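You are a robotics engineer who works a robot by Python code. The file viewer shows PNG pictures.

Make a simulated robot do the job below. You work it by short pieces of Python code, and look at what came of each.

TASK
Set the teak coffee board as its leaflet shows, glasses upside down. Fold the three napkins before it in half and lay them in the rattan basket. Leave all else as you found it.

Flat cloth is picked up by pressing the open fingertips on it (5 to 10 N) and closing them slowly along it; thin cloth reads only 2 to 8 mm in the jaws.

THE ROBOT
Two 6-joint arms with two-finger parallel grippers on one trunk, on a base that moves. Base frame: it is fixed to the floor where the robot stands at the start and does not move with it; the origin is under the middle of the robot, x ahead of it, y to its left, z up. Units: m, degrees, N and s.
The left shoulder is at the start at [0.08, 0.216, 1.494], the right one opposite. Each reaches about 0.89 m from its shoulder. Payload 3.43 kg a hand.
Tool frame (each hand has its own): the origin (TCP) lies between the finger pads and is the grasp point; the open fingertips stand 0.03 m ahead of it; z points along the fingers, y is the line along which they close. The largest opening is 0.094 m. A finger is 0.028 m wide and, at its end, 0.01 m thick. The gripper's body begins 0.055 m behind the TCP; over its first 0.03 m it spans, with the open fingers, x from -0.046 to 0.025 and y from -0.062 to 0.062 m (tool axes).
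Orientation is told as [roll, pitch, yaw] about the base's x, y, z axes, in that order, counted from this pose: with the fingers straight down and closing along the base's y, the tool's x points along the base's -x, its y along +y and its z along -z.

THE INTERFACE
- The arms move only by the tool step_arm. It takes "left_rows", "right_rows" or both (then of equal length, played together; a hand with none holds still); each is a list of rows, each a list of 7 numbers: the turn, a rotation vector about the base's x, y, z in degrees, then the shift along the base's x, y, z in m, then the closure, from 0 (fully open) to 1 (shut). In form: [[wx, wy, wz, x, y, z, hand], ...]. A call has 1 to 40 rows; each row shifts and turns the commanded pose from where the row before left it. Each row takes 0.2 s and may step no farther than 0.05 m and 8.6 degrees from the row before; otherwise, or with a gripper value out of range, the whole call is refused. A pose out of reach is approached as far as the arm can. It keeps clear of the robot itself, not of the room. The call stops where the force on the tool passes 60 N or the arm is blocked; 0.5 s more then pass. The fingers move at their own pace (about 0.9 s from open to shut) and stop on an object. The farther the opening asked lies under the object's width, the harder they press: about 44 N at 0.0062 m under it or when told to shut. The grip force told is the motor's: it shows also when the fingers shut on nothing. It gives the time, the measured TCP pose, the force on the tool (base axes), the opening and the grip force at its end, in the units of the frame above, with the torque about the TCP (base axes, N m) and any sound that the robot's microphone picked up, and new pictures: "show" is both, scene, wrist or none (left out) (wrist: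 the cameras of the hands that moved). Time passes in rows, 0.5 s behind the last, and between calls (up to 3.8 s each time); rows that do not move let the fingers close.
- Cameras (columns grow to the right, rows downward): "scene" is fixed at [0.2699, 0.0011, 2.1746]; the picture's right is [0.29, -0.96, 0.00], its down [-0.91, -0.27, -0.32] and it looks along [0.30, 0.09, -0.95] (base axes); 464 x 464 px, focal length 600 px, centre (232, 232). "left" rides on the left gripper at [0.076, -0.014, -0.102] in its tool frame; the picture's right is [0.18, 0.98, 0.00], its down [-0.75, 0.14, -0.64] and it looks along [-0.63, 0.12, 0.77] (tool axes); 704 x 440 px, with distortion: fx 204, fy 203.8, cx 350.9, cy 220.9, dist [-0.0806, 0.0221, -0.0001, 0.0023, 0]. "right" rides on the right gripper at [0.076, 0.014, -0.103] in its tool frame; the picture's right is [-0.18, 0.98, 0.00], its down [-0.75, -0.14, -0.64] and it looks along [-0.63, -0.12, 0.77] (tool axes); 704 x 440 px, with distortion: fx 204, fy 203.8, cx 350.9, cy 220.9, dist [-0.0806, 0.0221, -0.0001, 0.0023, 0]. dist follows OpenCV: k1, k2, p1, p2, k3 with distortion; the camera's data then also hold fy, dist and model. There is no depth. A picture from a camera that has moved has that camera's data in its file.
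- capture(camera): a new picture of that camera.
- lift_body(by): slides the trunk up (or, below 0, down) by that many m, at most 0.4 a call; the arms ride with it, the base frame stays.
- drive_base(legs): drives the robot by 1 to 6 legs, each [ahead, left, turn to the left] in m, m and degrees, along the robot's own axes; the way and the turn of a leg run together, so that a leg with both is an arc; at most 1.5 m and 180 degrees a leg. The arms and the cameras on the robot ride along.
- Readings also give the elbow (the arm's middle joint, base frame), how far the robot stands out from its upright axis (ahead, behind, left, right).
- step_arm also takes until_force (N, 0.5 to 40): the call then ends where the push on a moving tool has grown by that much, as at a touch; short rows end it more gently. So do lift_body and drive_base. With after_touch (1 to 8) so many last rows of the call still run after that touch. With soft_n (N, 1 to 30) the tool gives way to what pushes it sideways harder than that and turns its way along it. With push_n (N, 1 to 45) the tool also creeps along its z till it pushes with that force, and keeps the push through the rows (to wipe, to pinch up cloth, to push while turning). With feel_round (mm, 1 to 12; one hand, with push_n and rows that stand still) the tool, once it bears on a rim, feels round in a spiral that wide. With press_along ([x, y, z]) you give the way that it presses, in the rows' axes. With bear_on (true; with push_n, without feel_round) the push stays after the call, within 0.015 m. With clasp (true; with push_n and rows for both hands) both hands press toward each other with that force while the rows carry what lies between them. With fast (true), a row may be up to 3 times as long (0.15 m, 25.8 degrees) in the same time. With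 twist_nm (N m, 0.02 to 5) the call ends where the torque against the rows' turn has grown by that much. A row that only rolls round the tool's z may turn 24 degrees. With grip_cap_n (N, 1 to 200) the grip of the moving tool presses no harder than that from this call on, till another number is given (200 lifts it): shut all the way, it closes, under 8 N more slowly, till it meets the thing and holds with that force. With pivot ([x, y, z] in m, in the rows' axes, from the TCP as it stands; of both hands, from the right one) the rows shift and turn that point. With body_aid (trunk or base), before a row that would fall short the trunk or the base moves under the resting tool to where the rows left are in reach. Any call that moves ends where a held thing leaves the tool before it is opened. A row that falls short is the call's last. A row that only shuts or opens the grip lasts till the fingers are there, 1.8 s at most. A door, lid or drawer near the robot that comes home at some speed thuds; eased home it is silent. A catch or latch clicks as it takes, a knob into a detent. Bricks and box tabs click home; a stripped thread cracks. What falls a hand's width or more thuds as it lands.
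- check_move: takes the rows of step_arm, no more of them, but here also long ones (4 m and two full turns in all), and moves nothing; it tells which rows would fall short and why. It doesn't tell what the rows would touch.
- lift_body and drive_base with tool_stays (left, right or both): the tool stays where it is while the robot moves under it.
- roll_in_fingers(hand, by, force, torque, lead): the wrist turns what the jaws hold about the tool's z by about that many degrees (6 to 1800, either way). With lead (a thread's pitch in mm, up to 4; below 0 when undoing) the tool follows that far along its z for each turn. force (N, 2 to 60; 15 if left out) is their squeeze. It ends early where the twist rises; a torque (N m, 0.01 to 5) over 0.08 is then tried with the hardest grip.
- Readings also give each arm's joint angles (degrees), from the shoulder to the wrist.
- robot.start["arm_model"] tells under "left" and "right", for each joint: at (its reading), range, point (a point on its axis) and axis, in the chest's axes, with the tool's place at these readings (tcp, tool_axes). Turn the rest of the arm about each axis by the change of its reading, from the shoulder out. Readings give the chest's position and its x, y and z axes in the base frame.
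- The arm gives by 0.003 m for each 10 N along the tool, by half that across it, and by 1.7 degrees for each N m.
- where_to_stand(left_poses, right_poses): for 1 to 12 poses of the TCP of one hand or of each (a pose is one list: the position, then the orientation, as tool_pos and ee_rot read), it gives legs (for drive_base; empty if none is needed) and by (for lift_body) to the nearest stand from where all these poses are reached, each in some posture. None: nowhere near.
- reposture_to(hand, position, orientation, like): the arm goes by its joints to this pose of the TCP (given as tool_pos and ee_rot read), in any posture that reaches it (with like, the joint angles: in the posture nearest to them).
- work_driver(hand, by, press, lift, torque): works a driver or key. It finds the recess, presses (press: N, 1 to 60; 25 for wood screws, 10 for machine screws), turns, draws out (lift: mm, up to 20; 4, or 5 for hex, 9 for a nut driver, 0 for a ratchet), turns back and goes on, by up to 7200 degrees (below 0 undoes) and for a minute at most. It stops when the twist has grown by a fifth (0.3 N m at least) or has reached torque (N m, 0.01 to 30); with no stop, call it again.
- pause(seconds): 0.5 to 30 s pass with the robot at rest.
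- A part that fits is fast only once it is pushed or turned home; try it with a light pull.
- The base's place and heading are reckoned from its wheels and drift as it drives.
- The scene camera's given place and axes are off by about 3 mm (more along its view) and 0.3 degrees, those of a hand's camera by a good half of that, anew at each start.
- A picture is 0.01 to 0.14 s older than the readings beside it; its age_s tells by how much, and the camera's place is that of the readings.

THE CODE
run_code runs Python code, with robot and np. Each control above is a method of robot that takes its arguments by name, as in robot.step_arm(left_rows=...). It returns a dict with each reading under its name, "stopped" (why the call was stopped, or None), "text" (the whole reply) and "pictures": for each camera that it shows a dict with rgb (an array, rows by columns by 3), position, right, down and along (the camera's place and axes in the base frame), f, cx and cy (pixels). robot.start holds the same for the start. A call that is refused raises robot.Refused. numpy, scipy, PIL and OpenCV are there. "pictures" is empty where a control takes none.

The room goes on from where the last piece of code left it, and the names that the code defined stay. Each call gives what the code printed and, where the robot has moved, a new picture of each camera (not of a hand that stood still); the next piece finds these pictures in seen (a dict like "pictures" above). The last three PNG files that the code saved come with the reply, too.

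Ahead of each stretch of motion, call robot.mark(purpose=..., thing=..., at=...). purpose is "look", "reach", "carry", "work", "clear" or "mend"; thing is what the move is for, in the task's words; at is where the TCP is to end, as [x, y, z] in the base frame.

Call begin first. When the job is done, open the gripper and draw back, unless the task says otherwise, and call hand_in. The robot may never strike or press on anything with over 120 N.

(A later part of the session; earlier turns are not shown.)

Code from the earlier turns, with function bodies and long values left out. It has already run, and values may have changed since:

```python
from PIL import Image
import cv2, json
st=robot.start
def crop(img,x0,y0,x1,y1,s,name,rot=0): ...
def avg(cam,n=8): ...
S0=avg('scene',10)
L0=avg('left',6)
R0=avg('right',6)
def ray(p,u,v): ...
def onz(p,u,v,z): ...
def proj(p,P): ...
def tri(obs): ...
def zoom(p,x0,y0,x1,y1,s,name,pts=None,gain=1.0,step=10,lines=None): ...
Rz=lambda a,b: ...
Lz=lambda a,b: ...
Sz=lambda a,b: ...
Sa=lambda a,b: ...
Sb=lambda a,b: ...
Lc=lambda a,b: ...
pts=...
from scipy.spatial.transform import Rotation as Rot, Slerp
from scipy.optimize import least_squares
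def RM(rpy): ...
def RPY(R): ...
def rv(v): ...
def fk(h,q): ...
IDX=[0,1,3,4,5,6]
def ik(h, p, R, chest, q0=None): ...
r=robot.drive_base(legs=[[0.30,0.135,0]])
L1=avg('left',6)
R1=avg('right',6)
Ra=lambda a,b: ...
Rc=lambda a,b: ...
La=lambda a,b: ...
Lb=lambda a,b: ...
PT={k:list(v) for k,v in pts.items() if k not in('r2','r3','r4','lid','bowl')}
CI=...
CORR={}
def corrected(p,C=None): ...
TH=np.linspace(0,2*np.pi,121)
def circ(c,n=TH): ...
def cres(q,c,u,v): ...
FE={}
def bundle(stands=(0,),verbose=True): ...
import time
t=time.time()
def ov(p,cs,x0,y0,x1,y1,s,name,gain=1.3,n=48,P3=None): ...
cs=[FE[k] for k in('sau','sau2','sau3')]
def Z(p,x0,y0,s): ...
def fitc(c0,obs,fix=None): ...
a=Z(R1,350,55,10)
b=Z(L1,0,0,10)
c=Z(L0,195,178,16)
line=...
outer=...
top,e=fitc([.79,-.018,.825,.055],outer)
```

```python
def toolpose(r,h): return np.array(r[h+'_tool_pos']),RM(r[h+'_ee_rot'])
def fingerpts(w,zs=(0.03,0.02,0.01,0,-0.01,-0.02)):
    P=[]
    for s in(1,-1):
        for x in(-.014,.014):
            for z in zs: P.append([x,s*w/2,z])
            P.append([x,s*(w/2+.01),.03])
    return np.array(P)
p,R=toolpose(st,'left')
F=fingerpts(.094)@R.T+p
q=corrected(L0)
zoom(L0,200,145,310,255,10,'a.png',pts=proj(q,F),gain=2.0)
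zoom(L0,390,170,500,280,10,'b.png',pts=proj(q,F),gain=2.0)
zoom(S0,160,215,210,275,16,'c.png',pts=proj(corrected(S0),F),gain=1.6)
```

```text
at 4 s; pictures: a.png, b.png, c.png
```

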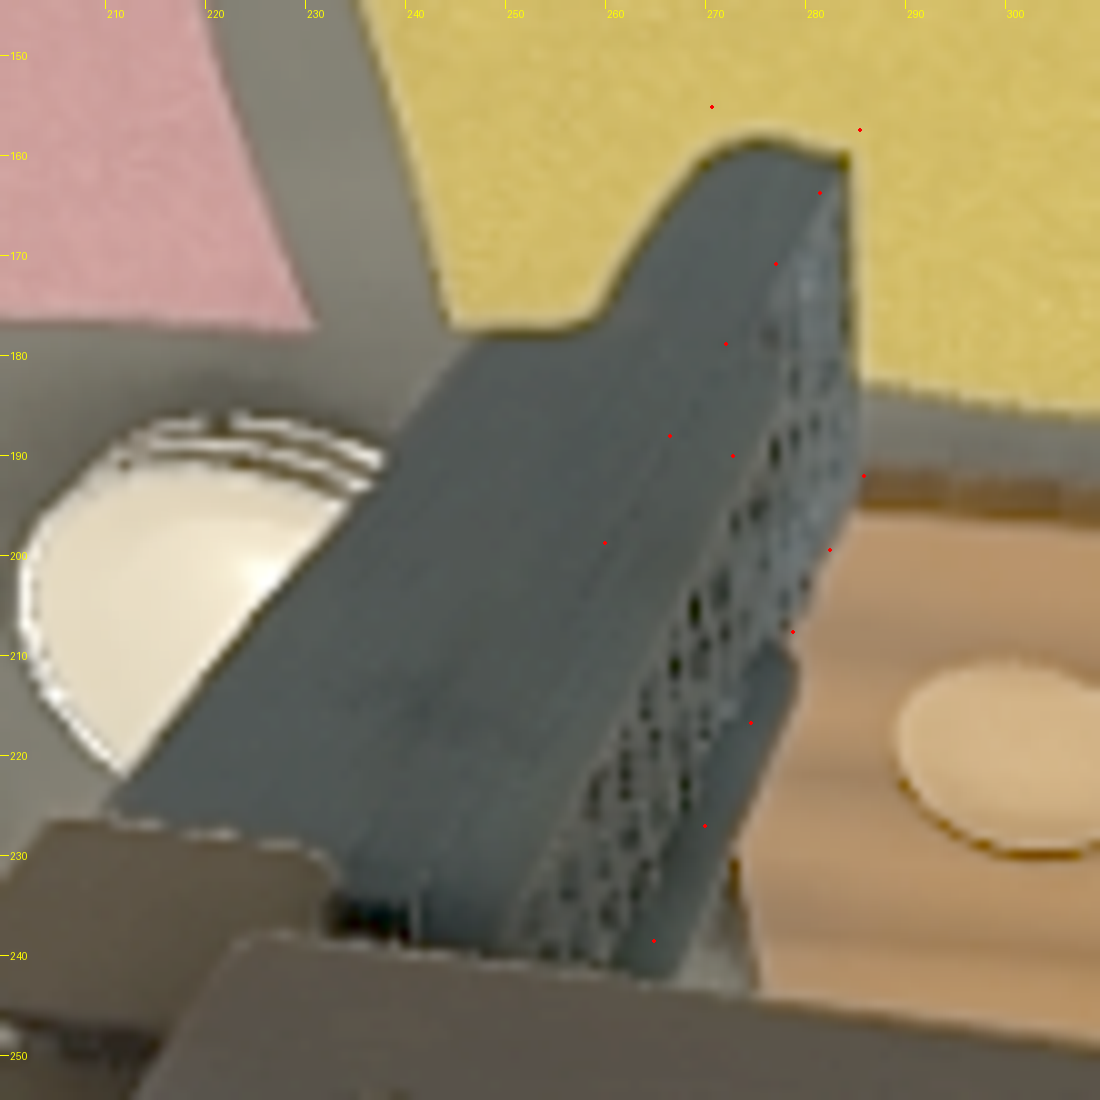

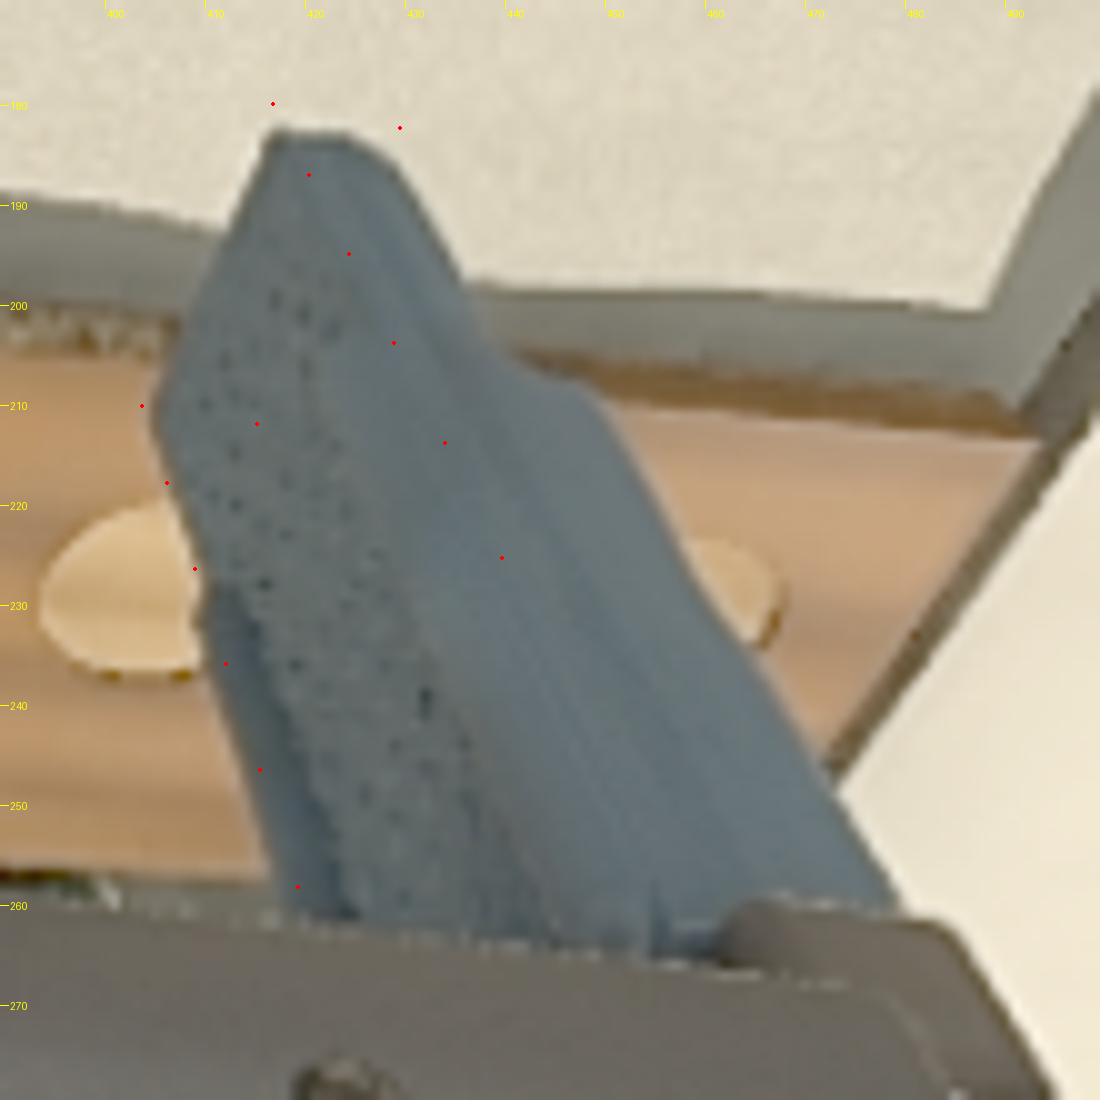

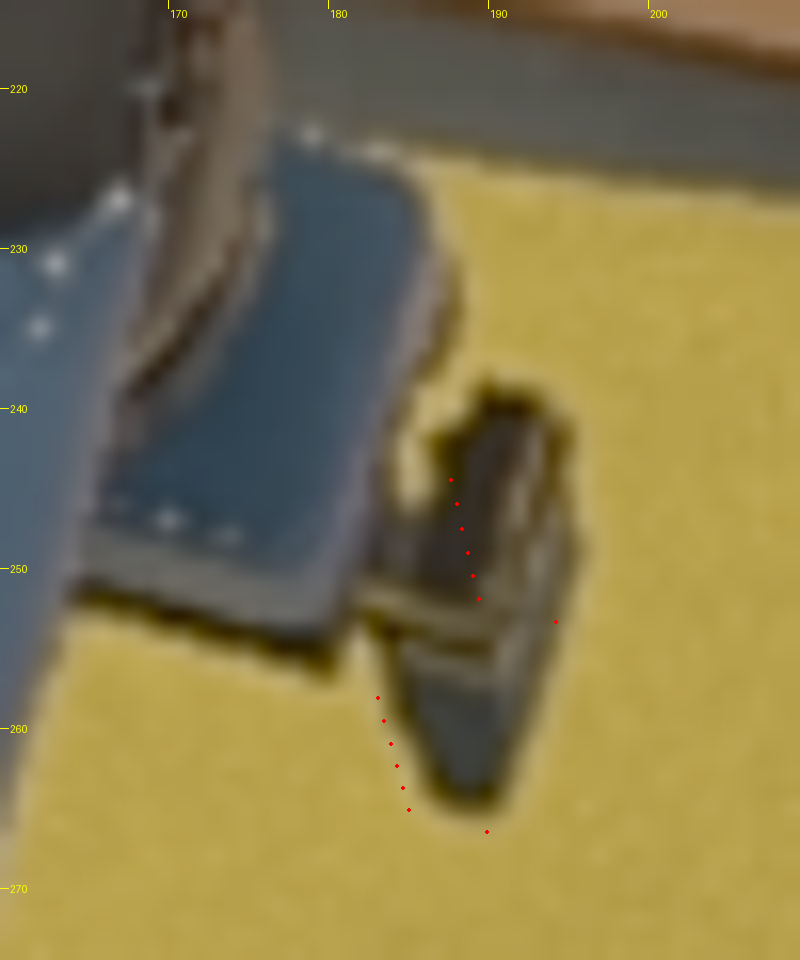

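```python
# gripper outline from the hand picture
p,R=toolpose(st,'left');q=corrected(L0)
def intool(q,p,R,u,v,x):
    o,d=ray(q,u,v);o=R.T@(o-p);d=R.T@d;return o+d*(x-o[0])/d[0]
for n,(u,v),x in [('plate l',(222,238),.025),('plate r',(477,268),.025),('blue l',(195,300),.025),('blue r',(505,325),.025),('blue l2',(112,435),.025),('blue r2',(562,435),.025),('tip',(284,160),.013),('tip2',(416.5,182.5),.013),('step',(258,177),.013),('step2',(245,177),.013),('step3',(449,209),.013)]:
    print(n,intool(q,p,R,u,v,x))
LAST=r
def pose(h): return toolpose(LAST,h)
def chest(): return np.r_[LAST['chest position'],np.degrees(np.arctan2(LAST['chest axes'][0][1],LAST['chest axes'][0][0]))]
GR={'left':0.,'right':0.}
def cl(w): return float(np.clip(1-w/0.094,0,1))
def mkpath(h,wps,v=0.04,w=7.0,n=None,blend=0.35,start=None):
    """wps: (pos,R,closure). Returns poses along a corner-rounded, eased path."""
    p0,R0_=pose(h) if start is None else start[:2]
    g0=GR[h] if start is None else start[2]
    W=[(np.array(p0,float),R0_,g0)]
    for a in wps: W.append((W[-1][0] if a[0] is None else np.array(a[0],float),W[-1][1] if a[1] is None else a[1],W[-1][2] if len(a)<3 or a[2] is None else a[2]))
    L=[max(np.linalg.norm(b[0]-a[0])/v,np.degrees(Rot.from_matrix(b[1]@a[1].T).magnitude())/w,abs(b[2]-a[2])/0.3,1e-3) for a,b in zip(W,W[1:])]
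    S=np.r_[0,np.cumsum(L)];sl=Slerp(S,Rot.from_matrix([a[1] for a in W]));PP=np.array([a[0] for a in W]);G=[a[2] for a in W]
    N=n or int(np.ceil(S[-1]+1.5));out=[]
    ramp=np.minimum(1,np.minimum(np.arange(N)+1,N-np.arange(N))/2.5+.0);ss=np.cumsum(ramp)/ramp.sum()*S[-1]
    for s in ss:
        b=min(blend*3,s,S[-1]-s);k=np.clip(s+np.linspace(-b,b,7),0,S[-1])
        out.append((np.array([np.interp(k,S,PP[:,i]).mean() for i in range(3)]),sl(k).mean().as_matrix(),float(np.interp(s,S,G))))
    return [W[0]]+out
def torows(P): return [[*map(float,Rot.from_matrix(b[1]@a[1].T).as_rotvec(degrees=True)),*map(float,b[0]-a[0]),float(b[2])] for a,b in zip(P,P[1:])]
def hold(h,n,g=None): return [[0,0,0,0,0,0,GR[h] if g is None else g] for _ in range(n)]
def show(r):
    for h in('left','right'):
        print(h,r[h+'_tool_pos'],r[h+'_ee_rot'],'w',r[h+'_width'],'gf',r[h+'_gripper_force'],'F',r[h+'_wrist_force'],'q',r[h+'_joint angles'])
    print('t',r['time_s'],'chest',r['chest position'],'stopped',r['stopped'])
    known=('time_s','left_','right_','trunk travel','robot x','stands out','chest')
    for l in r['text'].split('\n'):
        if not l.startswith(known): print('>>',l)
def run(L=None,Rr=None,quiet=False,**kw):
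    global LAST
    a={}
    if L and Rr:
        n=max(len(L),len(Rr));L=L+hold('left',n-len(L),L[-1][6]);Rr=Rr+hold('right',n-len(Rr),Rr[-1][6])
    if L: a['left_rows']=L
    if Rr: a['right_rows']=Rr
    LAST=robot.step_arm(**a,**kw)
    if L: GR['left']=L[-1][6]
    if Rr: GR['right']=Rr[-1][6]
    if not quiet or LAST['stopped']: show(LAST)
    return LAST
def sim(h,P,ch=None,pr=True):
    ch=chest() if ch is None else ch;q=np.array(LAST[h+'_joint angles']);worst=0;ez=9;dq=0;Q=[]
    for p,R,g in P:
        q2,e,el=ik(h,p,R,ch,q);dq=max(dq,np.abs(q2-q).max());q=q2;worst=max(worst,e);ez=min(ez,el[2]);Q.append(q[IDX])
    Q=np.array(Q)
    if pr: print(h,len(P)-1,'rows; err',round(worst,1),'elbow z',round(ez,3),'max dq',round(dq),'end q',np.round(Q[-1]),'min',np.round(Q.min(0)),'max',np.round(Q.max(0)))
    return worst
def look(cam,n=4,stand=1):
    p=avg(cam,n);p['cam']=cam;p['stand']=None if cam=='scene' else stand
    if cam!='scene': p['tool']=pose(cam)
    return p
robot.mark(purpose="reach",thing="saucers",at=[0.789,-0.083,0.912])
LAST=robot.lift_body(by=-0.11);show(LAST)
L2=look('left');R2=look('right')
ov(R2,[top],300,0,520,200,6,'a.png')
```

```text
plate l [ 0.025  -0.0453 -0.0576]
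plate r [ 0.025   0.0436 -0.057 ]
blue l [ 0.025  -0.0424 -0.0784]
blue r [ 0.025   0.0424 -0.0779]
blue l2 [ 0.025  -0.0419 -0.1004]
blue r2 [ 0.025   0.0408 -0.1   ]
tip [ 0.013  -0.0475  0.028 ]
tip2 [0.013  0.0466 0.0279]
step [ 0.013  -0.0556  0.0014]
step2 [ 0.013  -0.0622 -0.0006]
step3 [ 0.013   0.061  -0.0005]
left [0.8564, 0.3526, 0.9588] [0.0, 0.0, 0.0] w 0.0941 gf 0.1 F [0.0, -0.4, 0.6] q [0.3, 22.2, 0.0, 93.1, 0.0, -115.2, -0.3]
right [0.79, -0.0823, 0.913] [0.0, 0.0, 0.1] w 0.0941 gf 0.1 F [0.4, 1.0, -1.6] q [0.1, 10.0, 0.0, 102.1, 0.0, -112.1, -0.2]
t 5.5 chest [0.3023, 0.134, 1.3836] stopped None
at 5 s; pictures: scene, right, left, a.png
```

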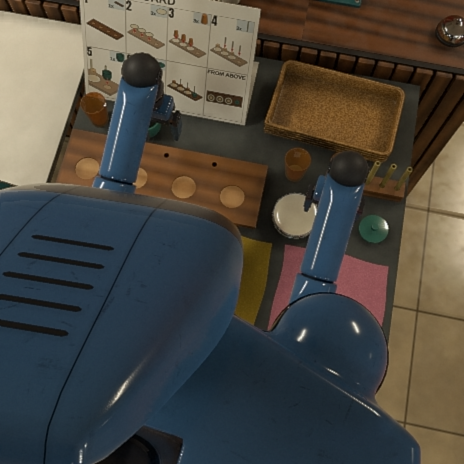

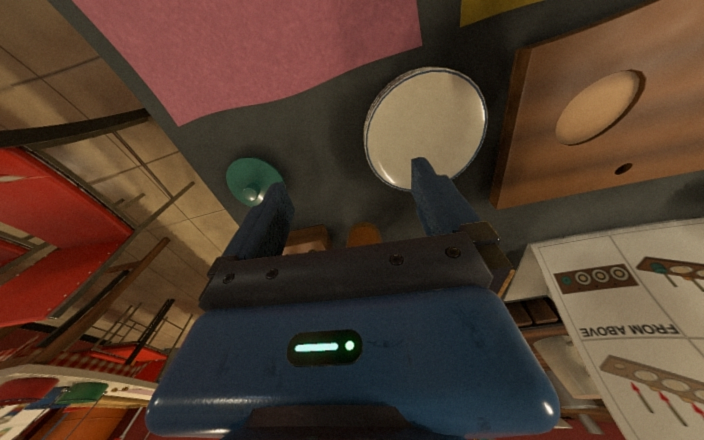

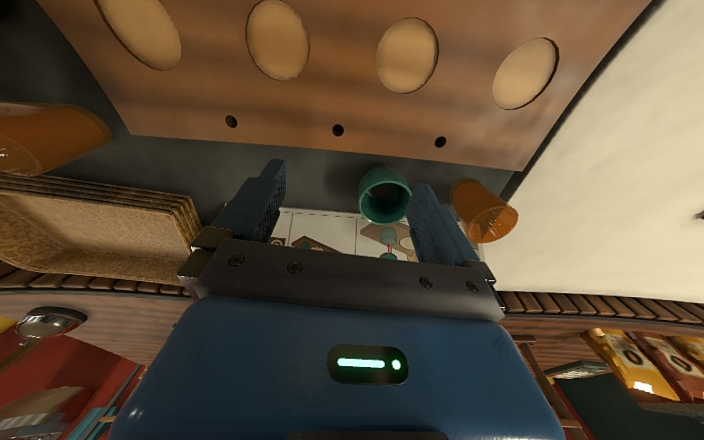

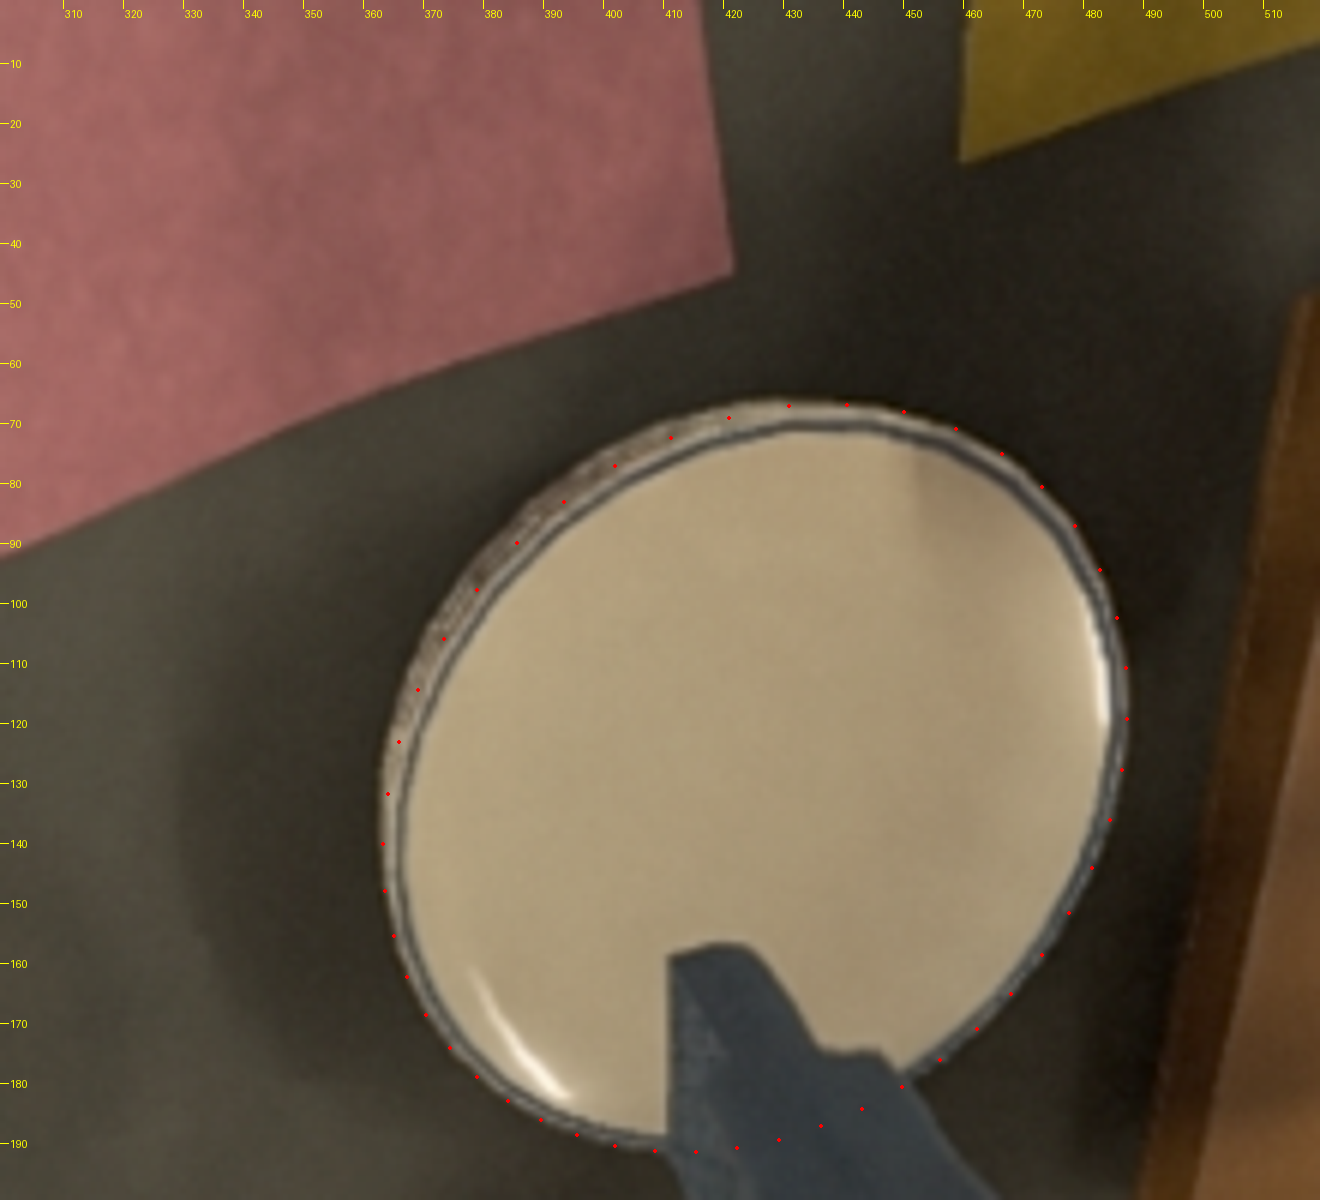

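```python
ov(L2,[FE[k] for k in('r1','r2','r3','r4','bowl','gA')]+[np.r_[FE[k],.006] for k in('h1','h2','h3')],200,0,570,250,3.9,'a.png',n=16)
def Rpinch(psi,phi):
    ps,ph=np.radians([psi,phi]);z=np.array([np.cos(ph)*np.cos(ps),np.cos(ph)*np.sin(ps),-np.sin(ph)]);x=np.array([-np.sin(ps),np.cos(ps),0]);return np.array([x,np.cross(z,x),z]).T
def adir(psi): return np.array([np.cos(np.radians(psi)),np.sin(np.radians(psi)),0])
TIP=0.029
C=np.array([0.7872,-0.0125,0.826]);PSI=-38;a_=adir(PSI)
Rp=Rpinch(PSI,30)
rim=C-0.056*a_+[0,0,0.010]
pre=rim-Rp[:,2]*(TIP+0.022)
PL=mkpath('left',[([0.74,0.17,0.93],Rot.from_matrix(Rp).as_matrix()@np.eye(3) if False else Slerp([0,1],Rot.from_matrix([pose('left')[1],Rp]))(0.7).as_matrix(),cl(.03)),(pre,Rp,cl(.016))])
over=C+0.055*a_+[0,0,TIP+0.008]
PR=mkpath('right',[(over+[0,0,0.03],None,1),(over,None,1)],n=len(PL)-1)
sim('left',PL);sim('right',PR);print(pre,over)
print(robot.check_move(left_rows=torows(PL),right_rows=torows(PR))['text'])
```

```text
left 21 rows; err 0.6 elbow z 1.019 max dq 6 end q [-46. -13.  99. -15. -27. -73.] min [ -46.  -16.   93.  -16. -115.  -73.] max [  0.  22. 121.  -0. -27.  -0.]
right 21 rows; err 0.0 elbow z 1.033 max dq 1 end q [  -4.   15.   86.   -0. -101.    4.] min [  -4.   10.   86.   -0. -112.   -0.] max [   0.   15.  102.   -0. -101.    4.]
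[0.7083 0.0492 0.8615] [ 0.8305 -0.0464  0.863 ]
every row is in reach
at 5 s; pictures: scene, a.png
```

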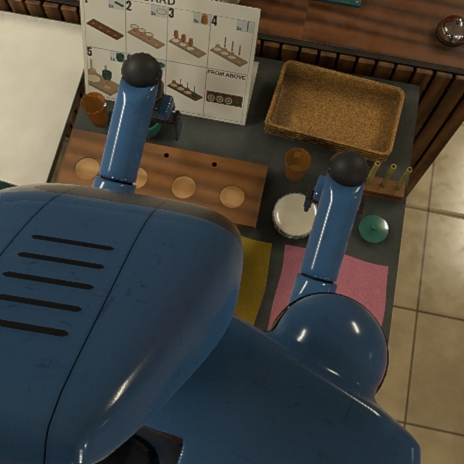

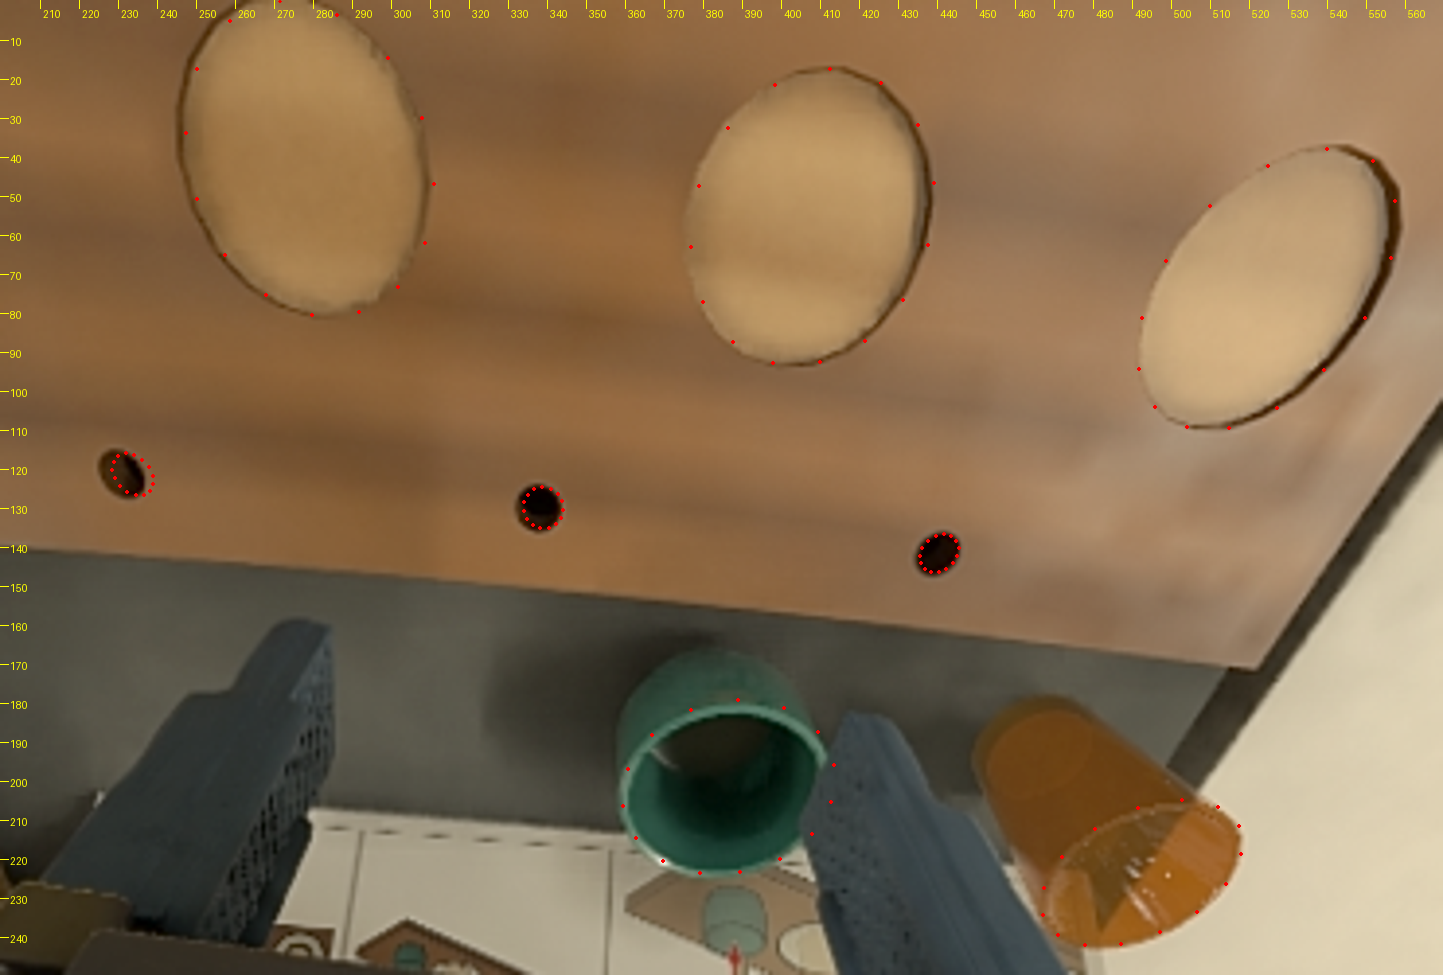

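```python
robot.mark(purpose="reach",thing="top saucer",at=list(map(float,pre)))
run(torows(PL),torows(PR))
L3=look('left');R3=look('right')
stack=[np.r_[C,0.056],np.r_[C[:2],0.8175,0.056],np.r_[C[:2],0.809,0.056]]
ov(L3,stack,270,90,430,260,7,'a.png',n=36)
Image.open('a.png').rotate(90,expand=True).save('a.png')
ov(R3,stack[:1],260,0,520,230,5,'b.png',n=36)
```

```text
left [0.707, 0.0492, 0.8606] [60.1, 0.0, -128.0] w 0.0172 gf 0.2 F [1.0, -1.1, 1.0] q [-46.0, -13.5, 0.0, 99.4, -15.6, -26.8, -72.0]
right [0.8309, -0.0456, 0.8615] [-0.1, 0.2, 0.0] w 0.0 gf 34.2 F [-0.7, 0.1, -0.8] q [-4.6, 15.4, 0.0, 85.4, -0.1, -101.0, 4.6]
t 10.1 chest [0.3025, 0.1339, 1.3836] stopped None
>> left joints allow a turn about the tool's z of: [100.0, -240.0]
>> right joints allow a turn about the tool's z of: [160.0, -170.0]
at 10 s; pictures: scene, right, left, a.png, b.png
```

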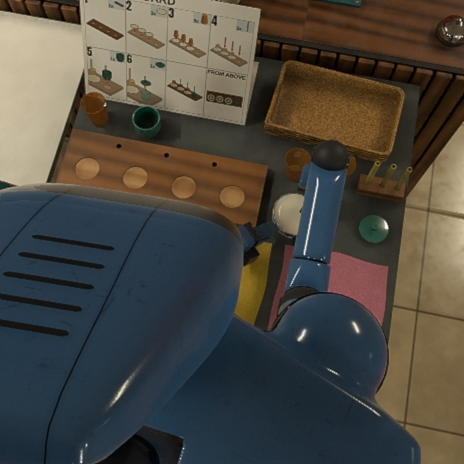

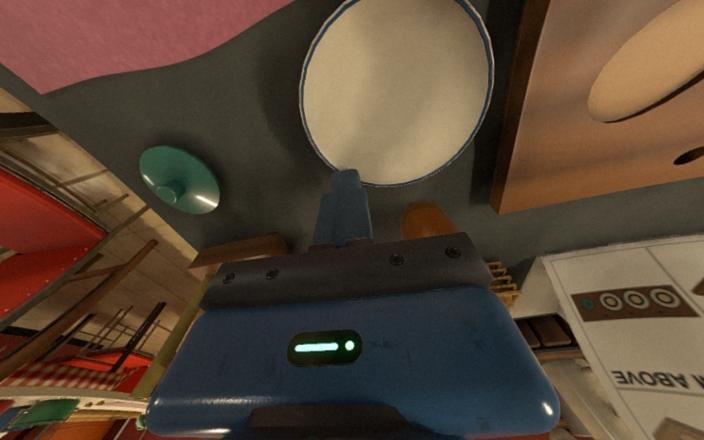

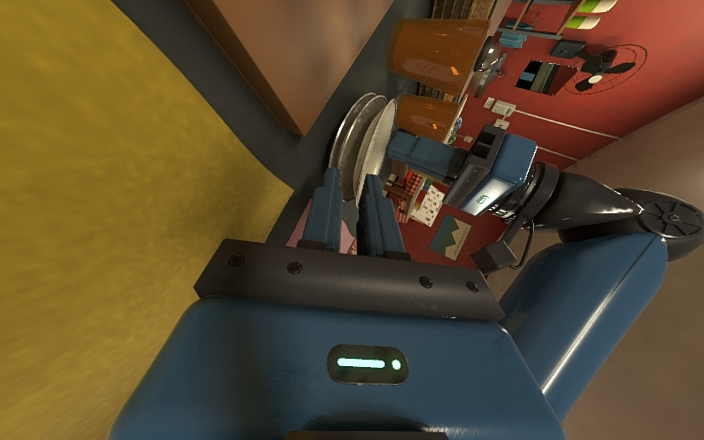

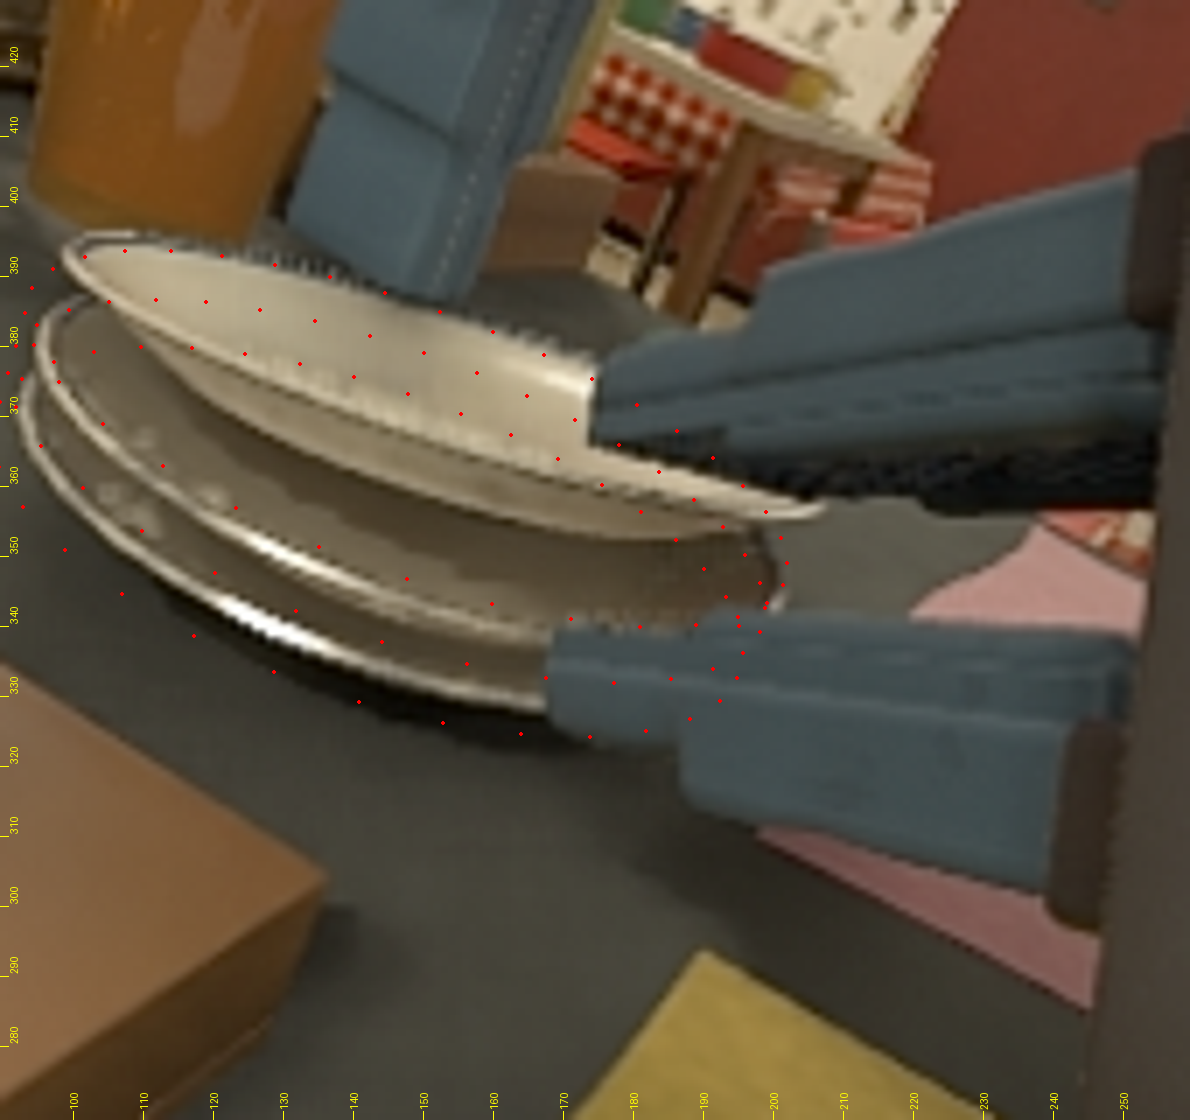

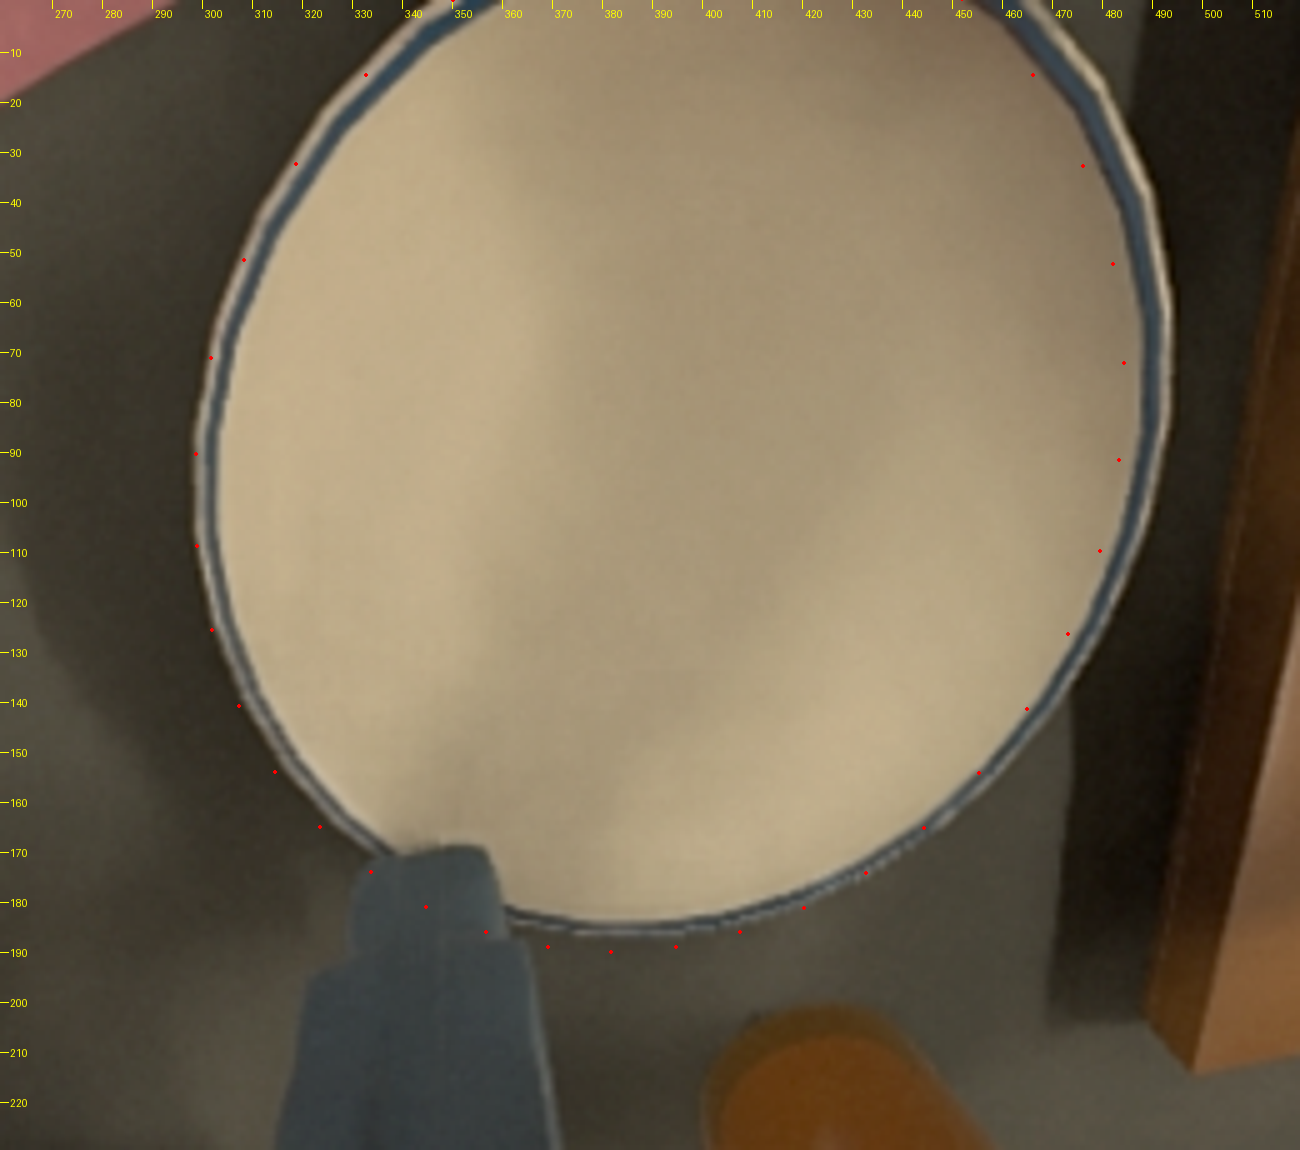

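```python
def circ3(c,n=TH):
    # c = x,y,z,r,rx,ry (tilt rotvec in degrees)
    return (rv([c[4],c[5],0])@np.stack([c[3]*np.cos(n),c[3]*np.sin(n),0*n])).T+c[:3]
NN=np.linspace(0,2*np.pi,361)
def dpoly(X,u,v):
    A=X[:-1];B=X[1:]-A;d=np.array([u,v])-A;t=np.clip((d*B).sum(1)/(B*B).sum(1),0,1);e=d-t[:,None]*B;i=np.argmin((e*e).sum(1))
    return np.sign(B[i,0]*d[i,1]-B[i,1]*d[i,0])*np.linalg.norm(e[i])
def fit3(c0,obs,fix=()):
    V={id(o[0]):corrected(o[0]) for o in obs};c0=np.array(c0,float);fr=[i for i in range(6) if i not in fix]
    def mk(x): c=c0.copy();c[fr]=x;return c
    def f(x):
        X={i:proj(q,circ3(mk(x),NN)) for i,q in V.items()};return [dpoly(X[id(p)],u,v) for p,u,v in obs]
    s=least_squares(f,c0[fr],x_scale=np.array([1e-3]*4+[1,1])[fr],diff_step=None);return mk(s.x),np.round(s.fun,1)
def ZR(p,x0,y0,x1,s): return lambda a,b:(p,x1-b/s-.5,y0+a/s-.5)   # picture turned by +90
a=ZR(L3,270,90,430,7);b=Z(R3,260,0,5)
o=[a(64,254),a(110,232),a(200,242),a(480,325),a(580,362),a(110,303),a(250,365),a(450,437),a(650,490),a(825,511),b(195,470),b(235,235),b(325,108),b(235,690),b(350,838),b(620,936),b(900,850),b(1105,625),b(1172,350),b(1105,80)]
c1,e=fit3([.787,-.0125,.832,.056,5,5],o);print(c1,e)
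o2=[a(36,345),a(65,305),a(80,425),a(200,512),a(350,590),a(520,641),a(786,575),a(778,605)]
o3=[a(18,415),a(65,503),a(200,603),a(350,670),a(530,711)]
print(fit3([.787,-.0125,.82,.056,0,0],o2,fix=(3,4,5)));print(fit3([.787,-.0125,.81,.056,0,0],o3,fix=(3,4,5)))
print(fit3([.787,-.0125,.82,.056,0,0],o2,fix=(0,1,3,4,5)));print(fit3([.787,-.0125,.81,.056,0,0],o3,fix=(0,1,3,4,5)))
p,R=pose('right');F=fingerpts(0.0,zs=(0.028,0.0))@R.T+p
print(F[:,2].min())
q=corrected(L3)
zoom(L3,310,70,450,220,8,'a.png',pts=np.vstack([proj(q,circ3(c1,NN[::10])),proj(q,F),proj(q,[FE['brd_nr'],FE['yel_fr']])]),gain=1.3)
print(proj(q,[FE['brd_nr'],FE['yel_fr']]),a(328,878)[1:],a(703,948)[1:])
```

```text
[ 0.786  -0.0133  0.8349  0.0541  5.348   7.0058] [ 1.   1.1  1.  -0.  -0.1  0.9 -0.2 -0.5 -0.7  1.7 -1.   1.4 -1.1  0.3 -0.  -0.4 -0.9 -0.2 -0.2  0. ]
(array([ 0.7869, -0.0157,  0.8212,  0.056 ,  0.    ,  0.    ]), array([ 0.4, -0.4, -0. , -0.6,  0.2,  0.3,  0.5, -0.4]))
(array([ 0.787 , -0.0156,  0.8114,  0.056 ,  0.    ,  0.    ]), array([ 0. , -0.1, -0. ,  0.2, -0.1]))
(array([ 0.787 , -0.0125,  0.8228,  0.056 ,  0.    ,  0.    ]), array([-2.2, -2.9, -1. , -0.8,  0.4,  0.8,  1. ,  0.5]))
(array([ 0.787 , -0.0125,  0.8134,  0.056 ,  0.    ,  0.    ]), array([-2.2, -0.7,  0.2,  0.7,  0.8]))
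0.8314339061654485
[[297.5112 130.5203]
 [289.6561 184.467 ]] (304.07142857142856, 136.35714285714286) (294.07142857142856, 189.92857142857144)
at 10 s; pictures: a.png
```

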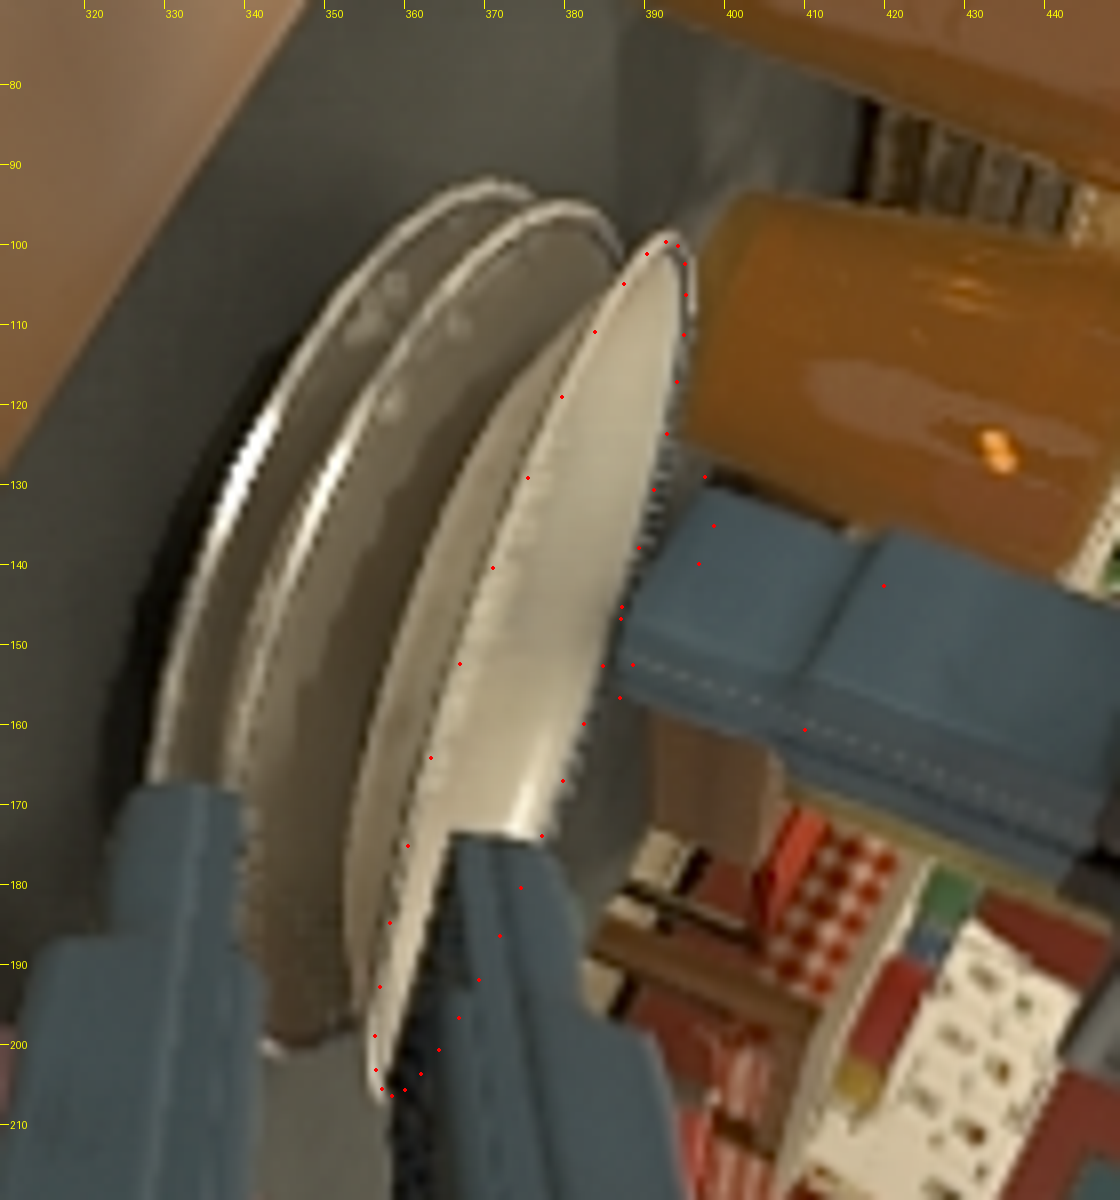

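```python
_nc={}
def norm_xy(p,u,v):
    k=(p['cam'],round(u,3),round(v,3))
    if k not in _nc:
        if 'dist' in p:
            K=np.array([[p['f'],0,p['cx']],[0,p['fy'],p['cy']],[0,0,1]]);_nc[k]=cv2.undistortPointsIter(np.array([[[u,v]]],float),K,np.array(p['dist']),None,None,(3,100,1e-9))[0,0]
        else: _nc[k]=np.array([(u-p['cx'])/p['f'],(v-p['cy'])/p['f']])
    return _nc[k]
def rvf(v): return cv2.Rodrigues(np.radians(np.array(v,float)))[0]
def samp(o,B,c,xy):
    Rc=rvf([c[4],c[5],0]) if len(c)>4 else np.eye(3)
    H=B.T@np.column_stack([Rc[:,0]*c[3],Rc[:,1]*c[3],c[:3]-o]);Hi=np.linalg.inv(H)
    X=np.c_[xy,np.ones(len(xy))];U=X@Hi.T;uv=U[:,:2]/U[:,2:];rr=np.linalg.norm(uv,axis=1);n=uv/rr[:,None]
    # tangent line at the nearest circle point, mapped to the picture
    l=np.c_[n,-np.ones(len(n))]@Hi;return (l*X).sum(1)/np.linalg.norm(l[:,:2],axis=1)
GROUPS=[['r1','r2','r3','r4','h1','h2','h3','brd_fr','brd_nr','brd_fl'],['gA','gB','gC'],['pink_nl','pink_fl','pink_fr','yel_nr','yel_fr','yel_fl','wh_fr','wh_fl','wh_nl']]
def bundle(stands=(0,),verbose=True,sv=(.08,.0006)):
    keys=[('scene',6),('left',6),('right',6)]+[(('st',s),3) for s in stands]
    views={id(o[0]):o[0] for v in PT.values() for o in v};views.update({id(o[0]):o[0] for v in CI.values() for o in v[1]})
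    BB={}
    for i,p in views.items():
        if p['cam']!='scene': p['vid']=i;keys.append((('v',i),6))
        U,_,Vt=np.linalg.svd(np.array([p['right'],p['down'],p['along']]).T);BB[i]=U@Vt
    def grp(obs):
        d={}
        for p,u,v in obs: d.setdefault(id(p),[]).append(norm_xy(p,u,v))
        return {i:np.array(x) for i,x in d.items()}
    GP={k:grp(v) for k,v in PT.items()};GC={k:grp(v[1]) for k,v in CI.items()}
    x0=[CORR.get(k,np.zeros(n)) for k,n in keys]+[FE[k] if k in FE else tri(v)[0] for k,v in PT.items()]+[FE[k] if k in FE else np.array(v[0],float) for k,v in CI.items()]
    sp=np.cumsum([len(a) for a in x0])[:-1]
    def un(x):
        X=np.split(x,sp);return dict(zip([k for k,n in keys],X)),dict(zip(list(PT)+list(CI),X[len(keys):]))
    def f(x,show=False):
        Cc,F=un(x);V={};r=[]
        for i,p in views.items():
            c=Cc[p['cam']];o=p['position']+BB[i]@c[3:];B=BB[i]@rvf(c[:3]);s=p.get('stand')
            if ('st',s) in Cc: e=Cc[('st',s)];Zr=rvf([0,0,e[2]]);oo=np.array([.8,.15,0]);o=Zr@(o-oo)+oo+[e[0],e[1],0];B=Zr@B
            if ('v',i) in Cc: e=Cc[('v',i)];o=o+e[3:];B=rvf(e[:3])@B
            V[i]=(o,B,p['f'])
        for k,n in keys:
            if k=='scene': r.append(Cc[k]/np.array([.3,.3,.3,.003,.003,.006]))
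            elif k in('left','right'): r.append(Cc[k]/np.array([.2,.2,.2,.002,.002,.003]))
            elif k[0]=='st': r.append(Cc[k]/np.array([.005,.005,.4]))
            else: r.append(Cc[k]/np.array([sv[0]]*3+[sv[1]]*3))
        for k,g in GP.items():
            e=[]
            for i,xy in g.items():
                o,B,fl=V[i];X=B.T@(F[k]-o);e.append((X[:2]/X[2]-xy[0])*fl/(1+.4*xy[0]@xy[0]))
            r.append(np.ravel(e)/.5)
            if show: print(k,F[k],np.round(np.linalg.norm(e,axis=1),1))
        for k,g in GC.items():
            e=[samp(V[i][0],V[i][1],F[k],xy)*V[i][2]/(1+.4*(xy*xy).sum(1)) for i,xy in g.items()];r.append(np.concatenate(e)/.5)
            if show: print(k,F[k],[round(float(np.abs(x).max()),1) for x in e])
        for k in('sau2','sau3'):
            if k in F: r.append((F[k]-F['sau'])[[0,1,3]]/[.001,.001,.0002])
        if 'sauT' in F: r.append([(F['sauT'][3]-F['sau'][3])/.0002])
        for g in GROUPS:
            z=np.array([F[k][2] for k in g if k in F]);r.append((z-z.mean())/.0003)
        return np.concatenate(r)
    x=np.concatenate(x0)
    for it in range(8):
        r0=f(x);J=np.array([(f(x+1e-6*e)-r0)/1e-6 for e in np.eye(len(x))]).T
        wt=1/np.sqrt(1+(r0/2)**2);A=J.T@(wt[:,None]*J);dx=np.linalg.solve(A+1e-7*np.diag(np.diag(A)),-J.T@(wt*r0));x=x+dx
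    Cc,F=un(x);CORR.update(Cc);FE.update(F);print('cost',(f(x)**2).sum(),len(r0)-len(x))
    if verbose:
        f(x,True)
        for k,n in keys: print(k if k[0]!='v' else views[k[1]]['cam'],Cc[k])
l2=Z(L2,200,0,3.9);r2=Z(R2,300,0,6)
PT['h3']+=[l2(122,474)];PT['h2']+=[l2(540,508)];PT['h1']+=[l2(938,554)];PT['brd_fl']=[Lb(1308,603),l2(1256,669)]
PT['pink_fl']+=[r2(734,274)];PT['yel_fr']+=[r2(960,164),a(703,948)];PT['brd_nr']+=[a(328,878)]
CI['r3']=(CI['r3'][0],CI['r3'][1][:-1]+[l2(176,130),l2(215,255),l2(325,318),l2(429,200),l2(400,80),l2(215,15)])
CI['r2'][1].extend([l2(835,66),l2(933,190),l2(795,366),l2(685,245),l2(720,135),l2(895,305)])
CI['r1'][1].extend([l2(1340,144),l2(1402,215),l2(1335,360),l2(1205,430),l2(1139,350),l2(1205,215)])
CI['bowl'][1].extend([l2(735,703),l2(619,800),l2(710,875),l2(655,735),l2(815,745),l2(790,850)])
CI['gA'][1].extend([l2(1180,803),l2(1242,845),l2(1115,948),l2(1044,905),l2(1090,835),l2(1205,912)])
CI['sau']=(None,outer+[r2(790,400),r2(1050,490),r2(1130,700),r2(1050,935),r2(560,1128),r2(410,985)]);FE['sau']=np.array([.787,-.0125,.828,.056])
b1=Z(L1,0,0,10)
CI['sau2']=(None,[b1(1110,5),b1(1200,185),b1(1250,380),b1(1225,500),b1(1170,560)]+o2);FE['sau2']=np.array([.787,-.0125,.82,.056])
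CI['sau3']=(None,[b1(1172,5),b1(1260,170),b1(1313,410),b1(1285,530),b1(1200,595)]+o3);FE['sau3']=np.array([.787,-.0125,.811,.056])
CI['sauT']=(c1,o)
t=time.time();bundle();print(time.time()-t)
```

```text
cost 97.65519890480599 253
pink_nl [ 0.4638 -0.0221  0.7971] [0.1 0.2 0.1]
pink_fl [ 0.7163 -0.0072  0.7971] [0.3 0.2 0.3 0.2]
pink_fr [ 0.7338 -0.2573  0.7972] [0.1 0.2 0.5]
yel_nr [0.4572 0.0079 0.7971] [0.2 0.3 0.2]
yel_fr [0.7096 0.0225 0.7972] [0.1 0.5 0.4 0.3 0.2 0.4]
yel_fl [0.6921 0.272  0.7972] [0.4 0.2]
wh_fr [0.685  0.3013 0.7971] [0.2 0.2]
wh_fl [0.6694 0.553  0.7971] [0.2 0.2]
wh_nl [0.4158 0.5375 0.7971] [0.1 0.1]
h3 [0.8605 0.2134 0.8155] [0.2 0.2 0.3 0.1 0.2 0.2]
h2 [0.8501 0.3355 0.8154] [0.1 0.1 0.1 0.2 0.2 0.2]
h1 [0.8399 0.4573 0.8154] [0.2 0.2 0.1 0.1]
s1 [ 0.9142 -0.1577  0.9398] [0.1 0.1]
s2 [ 0.9176 -0.1938  0.9394] [0. 0.]
s3 [ 0.9206 -0.2296  0.9392] [0. 0.]
s1b [ 0.9147 -0.1591  0.8291] [0.2 0.1 0.2]
s2b [ 0.9167 -0.1946  0.8302] [0.  0.1 0.1]
s3b [ 0.9202 -0.2309  0.8298] [0. 0.]
knob [ 0.8113 -0.2011  0.8255] [0.2 0.1 0.1]
blk_nr [ 0.9024 -0.2505  0.8276] [0.1 0.1]
blk_nl [ 0.8898 -0.1383  0.8316] [0.1 0.1]
brd_fr [0.895  0.086  0.8154] [0.3 0.4 0.1]
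brd_nr [0.732  0.0719 0.8154] [0.2 0.4 0.2 0.1]
brd_fl [0.853  0.5848 0.8154] [0.1 0.1]
sau [ 0.7857 -0.0128  0.8292  0.0556] [0.3, 0.2, 0.4, 0.5]
sau2 [ 0.7859 -0.0129  0.8204  0.0554] [0.4, 0.7]
sau3 [ 0.786  -0.013   0.8108  0.0556] [0.3, 0.2]
r4 [0.7921 0.1475 0.8154 0.0301] [0.3, 0.5]
r3 [0.7818 0.2679 0.8155 0.0301] [0.3, 0.2, 0.3]
r2 [0.7709 0.3901 0.8154 0.03  ] [0.4, 0.2, 0.5]
r1 [0.7609 0.5118 0.8155 0.0302] [0.6, 0.3, 0.5]
bowl [0.917  0.4069 0.8514 0.0335] [0.8, 0.6, 0.6, 0.4, 0.9]
gA [0.9067 0.5379 0.8761 0.0305] [0.3, 1.0, 0.7]
gB [0.9039 0.0179 0.876  0.0306] [0.5, 0.3]
gC [ 0.9239 -0.0872  0.876   0.031 ] [0.5, 1.0, 0.2]
lid [ 0.8132 -0.2025  0.8038  0.036 ] [0.2, 0.2, 0.1]
sauT [ 0.7861 -0.0126  0.8334  0.0555  5.6214  7.2256] [0.7, 1.0]
scene [-0.1161  0.3339  0.0431  0.0011  0.0003  0.0014]
left [-0.0171  0.0527  0.0481 -0.0003 -0.0009  0.0005]
right [-0.0187  0.0072  0.0322  0.0009  0.0007 -0.0014]
('st', 0) [ 0.0003 -0.001   0.063 ]
right [ 0.0156 -0.0078  0.0163 -0.      0.0001  0.0001]
left [ 0.0157  0.0021 -0.0081  0.     -0.0001  0.0002]
right [-0.0059  0.0153 -0.0179  0.      0.0002 -0.0002]
right [-0.0109 -0.0076  0.0002  0.0002 -0.0001 -0.0001]
left [-0.001   0.0009  0.      0.     -0.0001 -0.0001]
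left [ 0.0146 -0.0041  0.0021  0.      0.0002  0.0003]
left [-0.0186  0.002   0.0043 -0.0001 -0.0001 -0.0005]
right [ 0.0048 -0.0036 -0.0018 -0.0001 -0.0001  0.0003]
5.6626927852630615
at 10 s; pictures: none, as the robot has not moved
```

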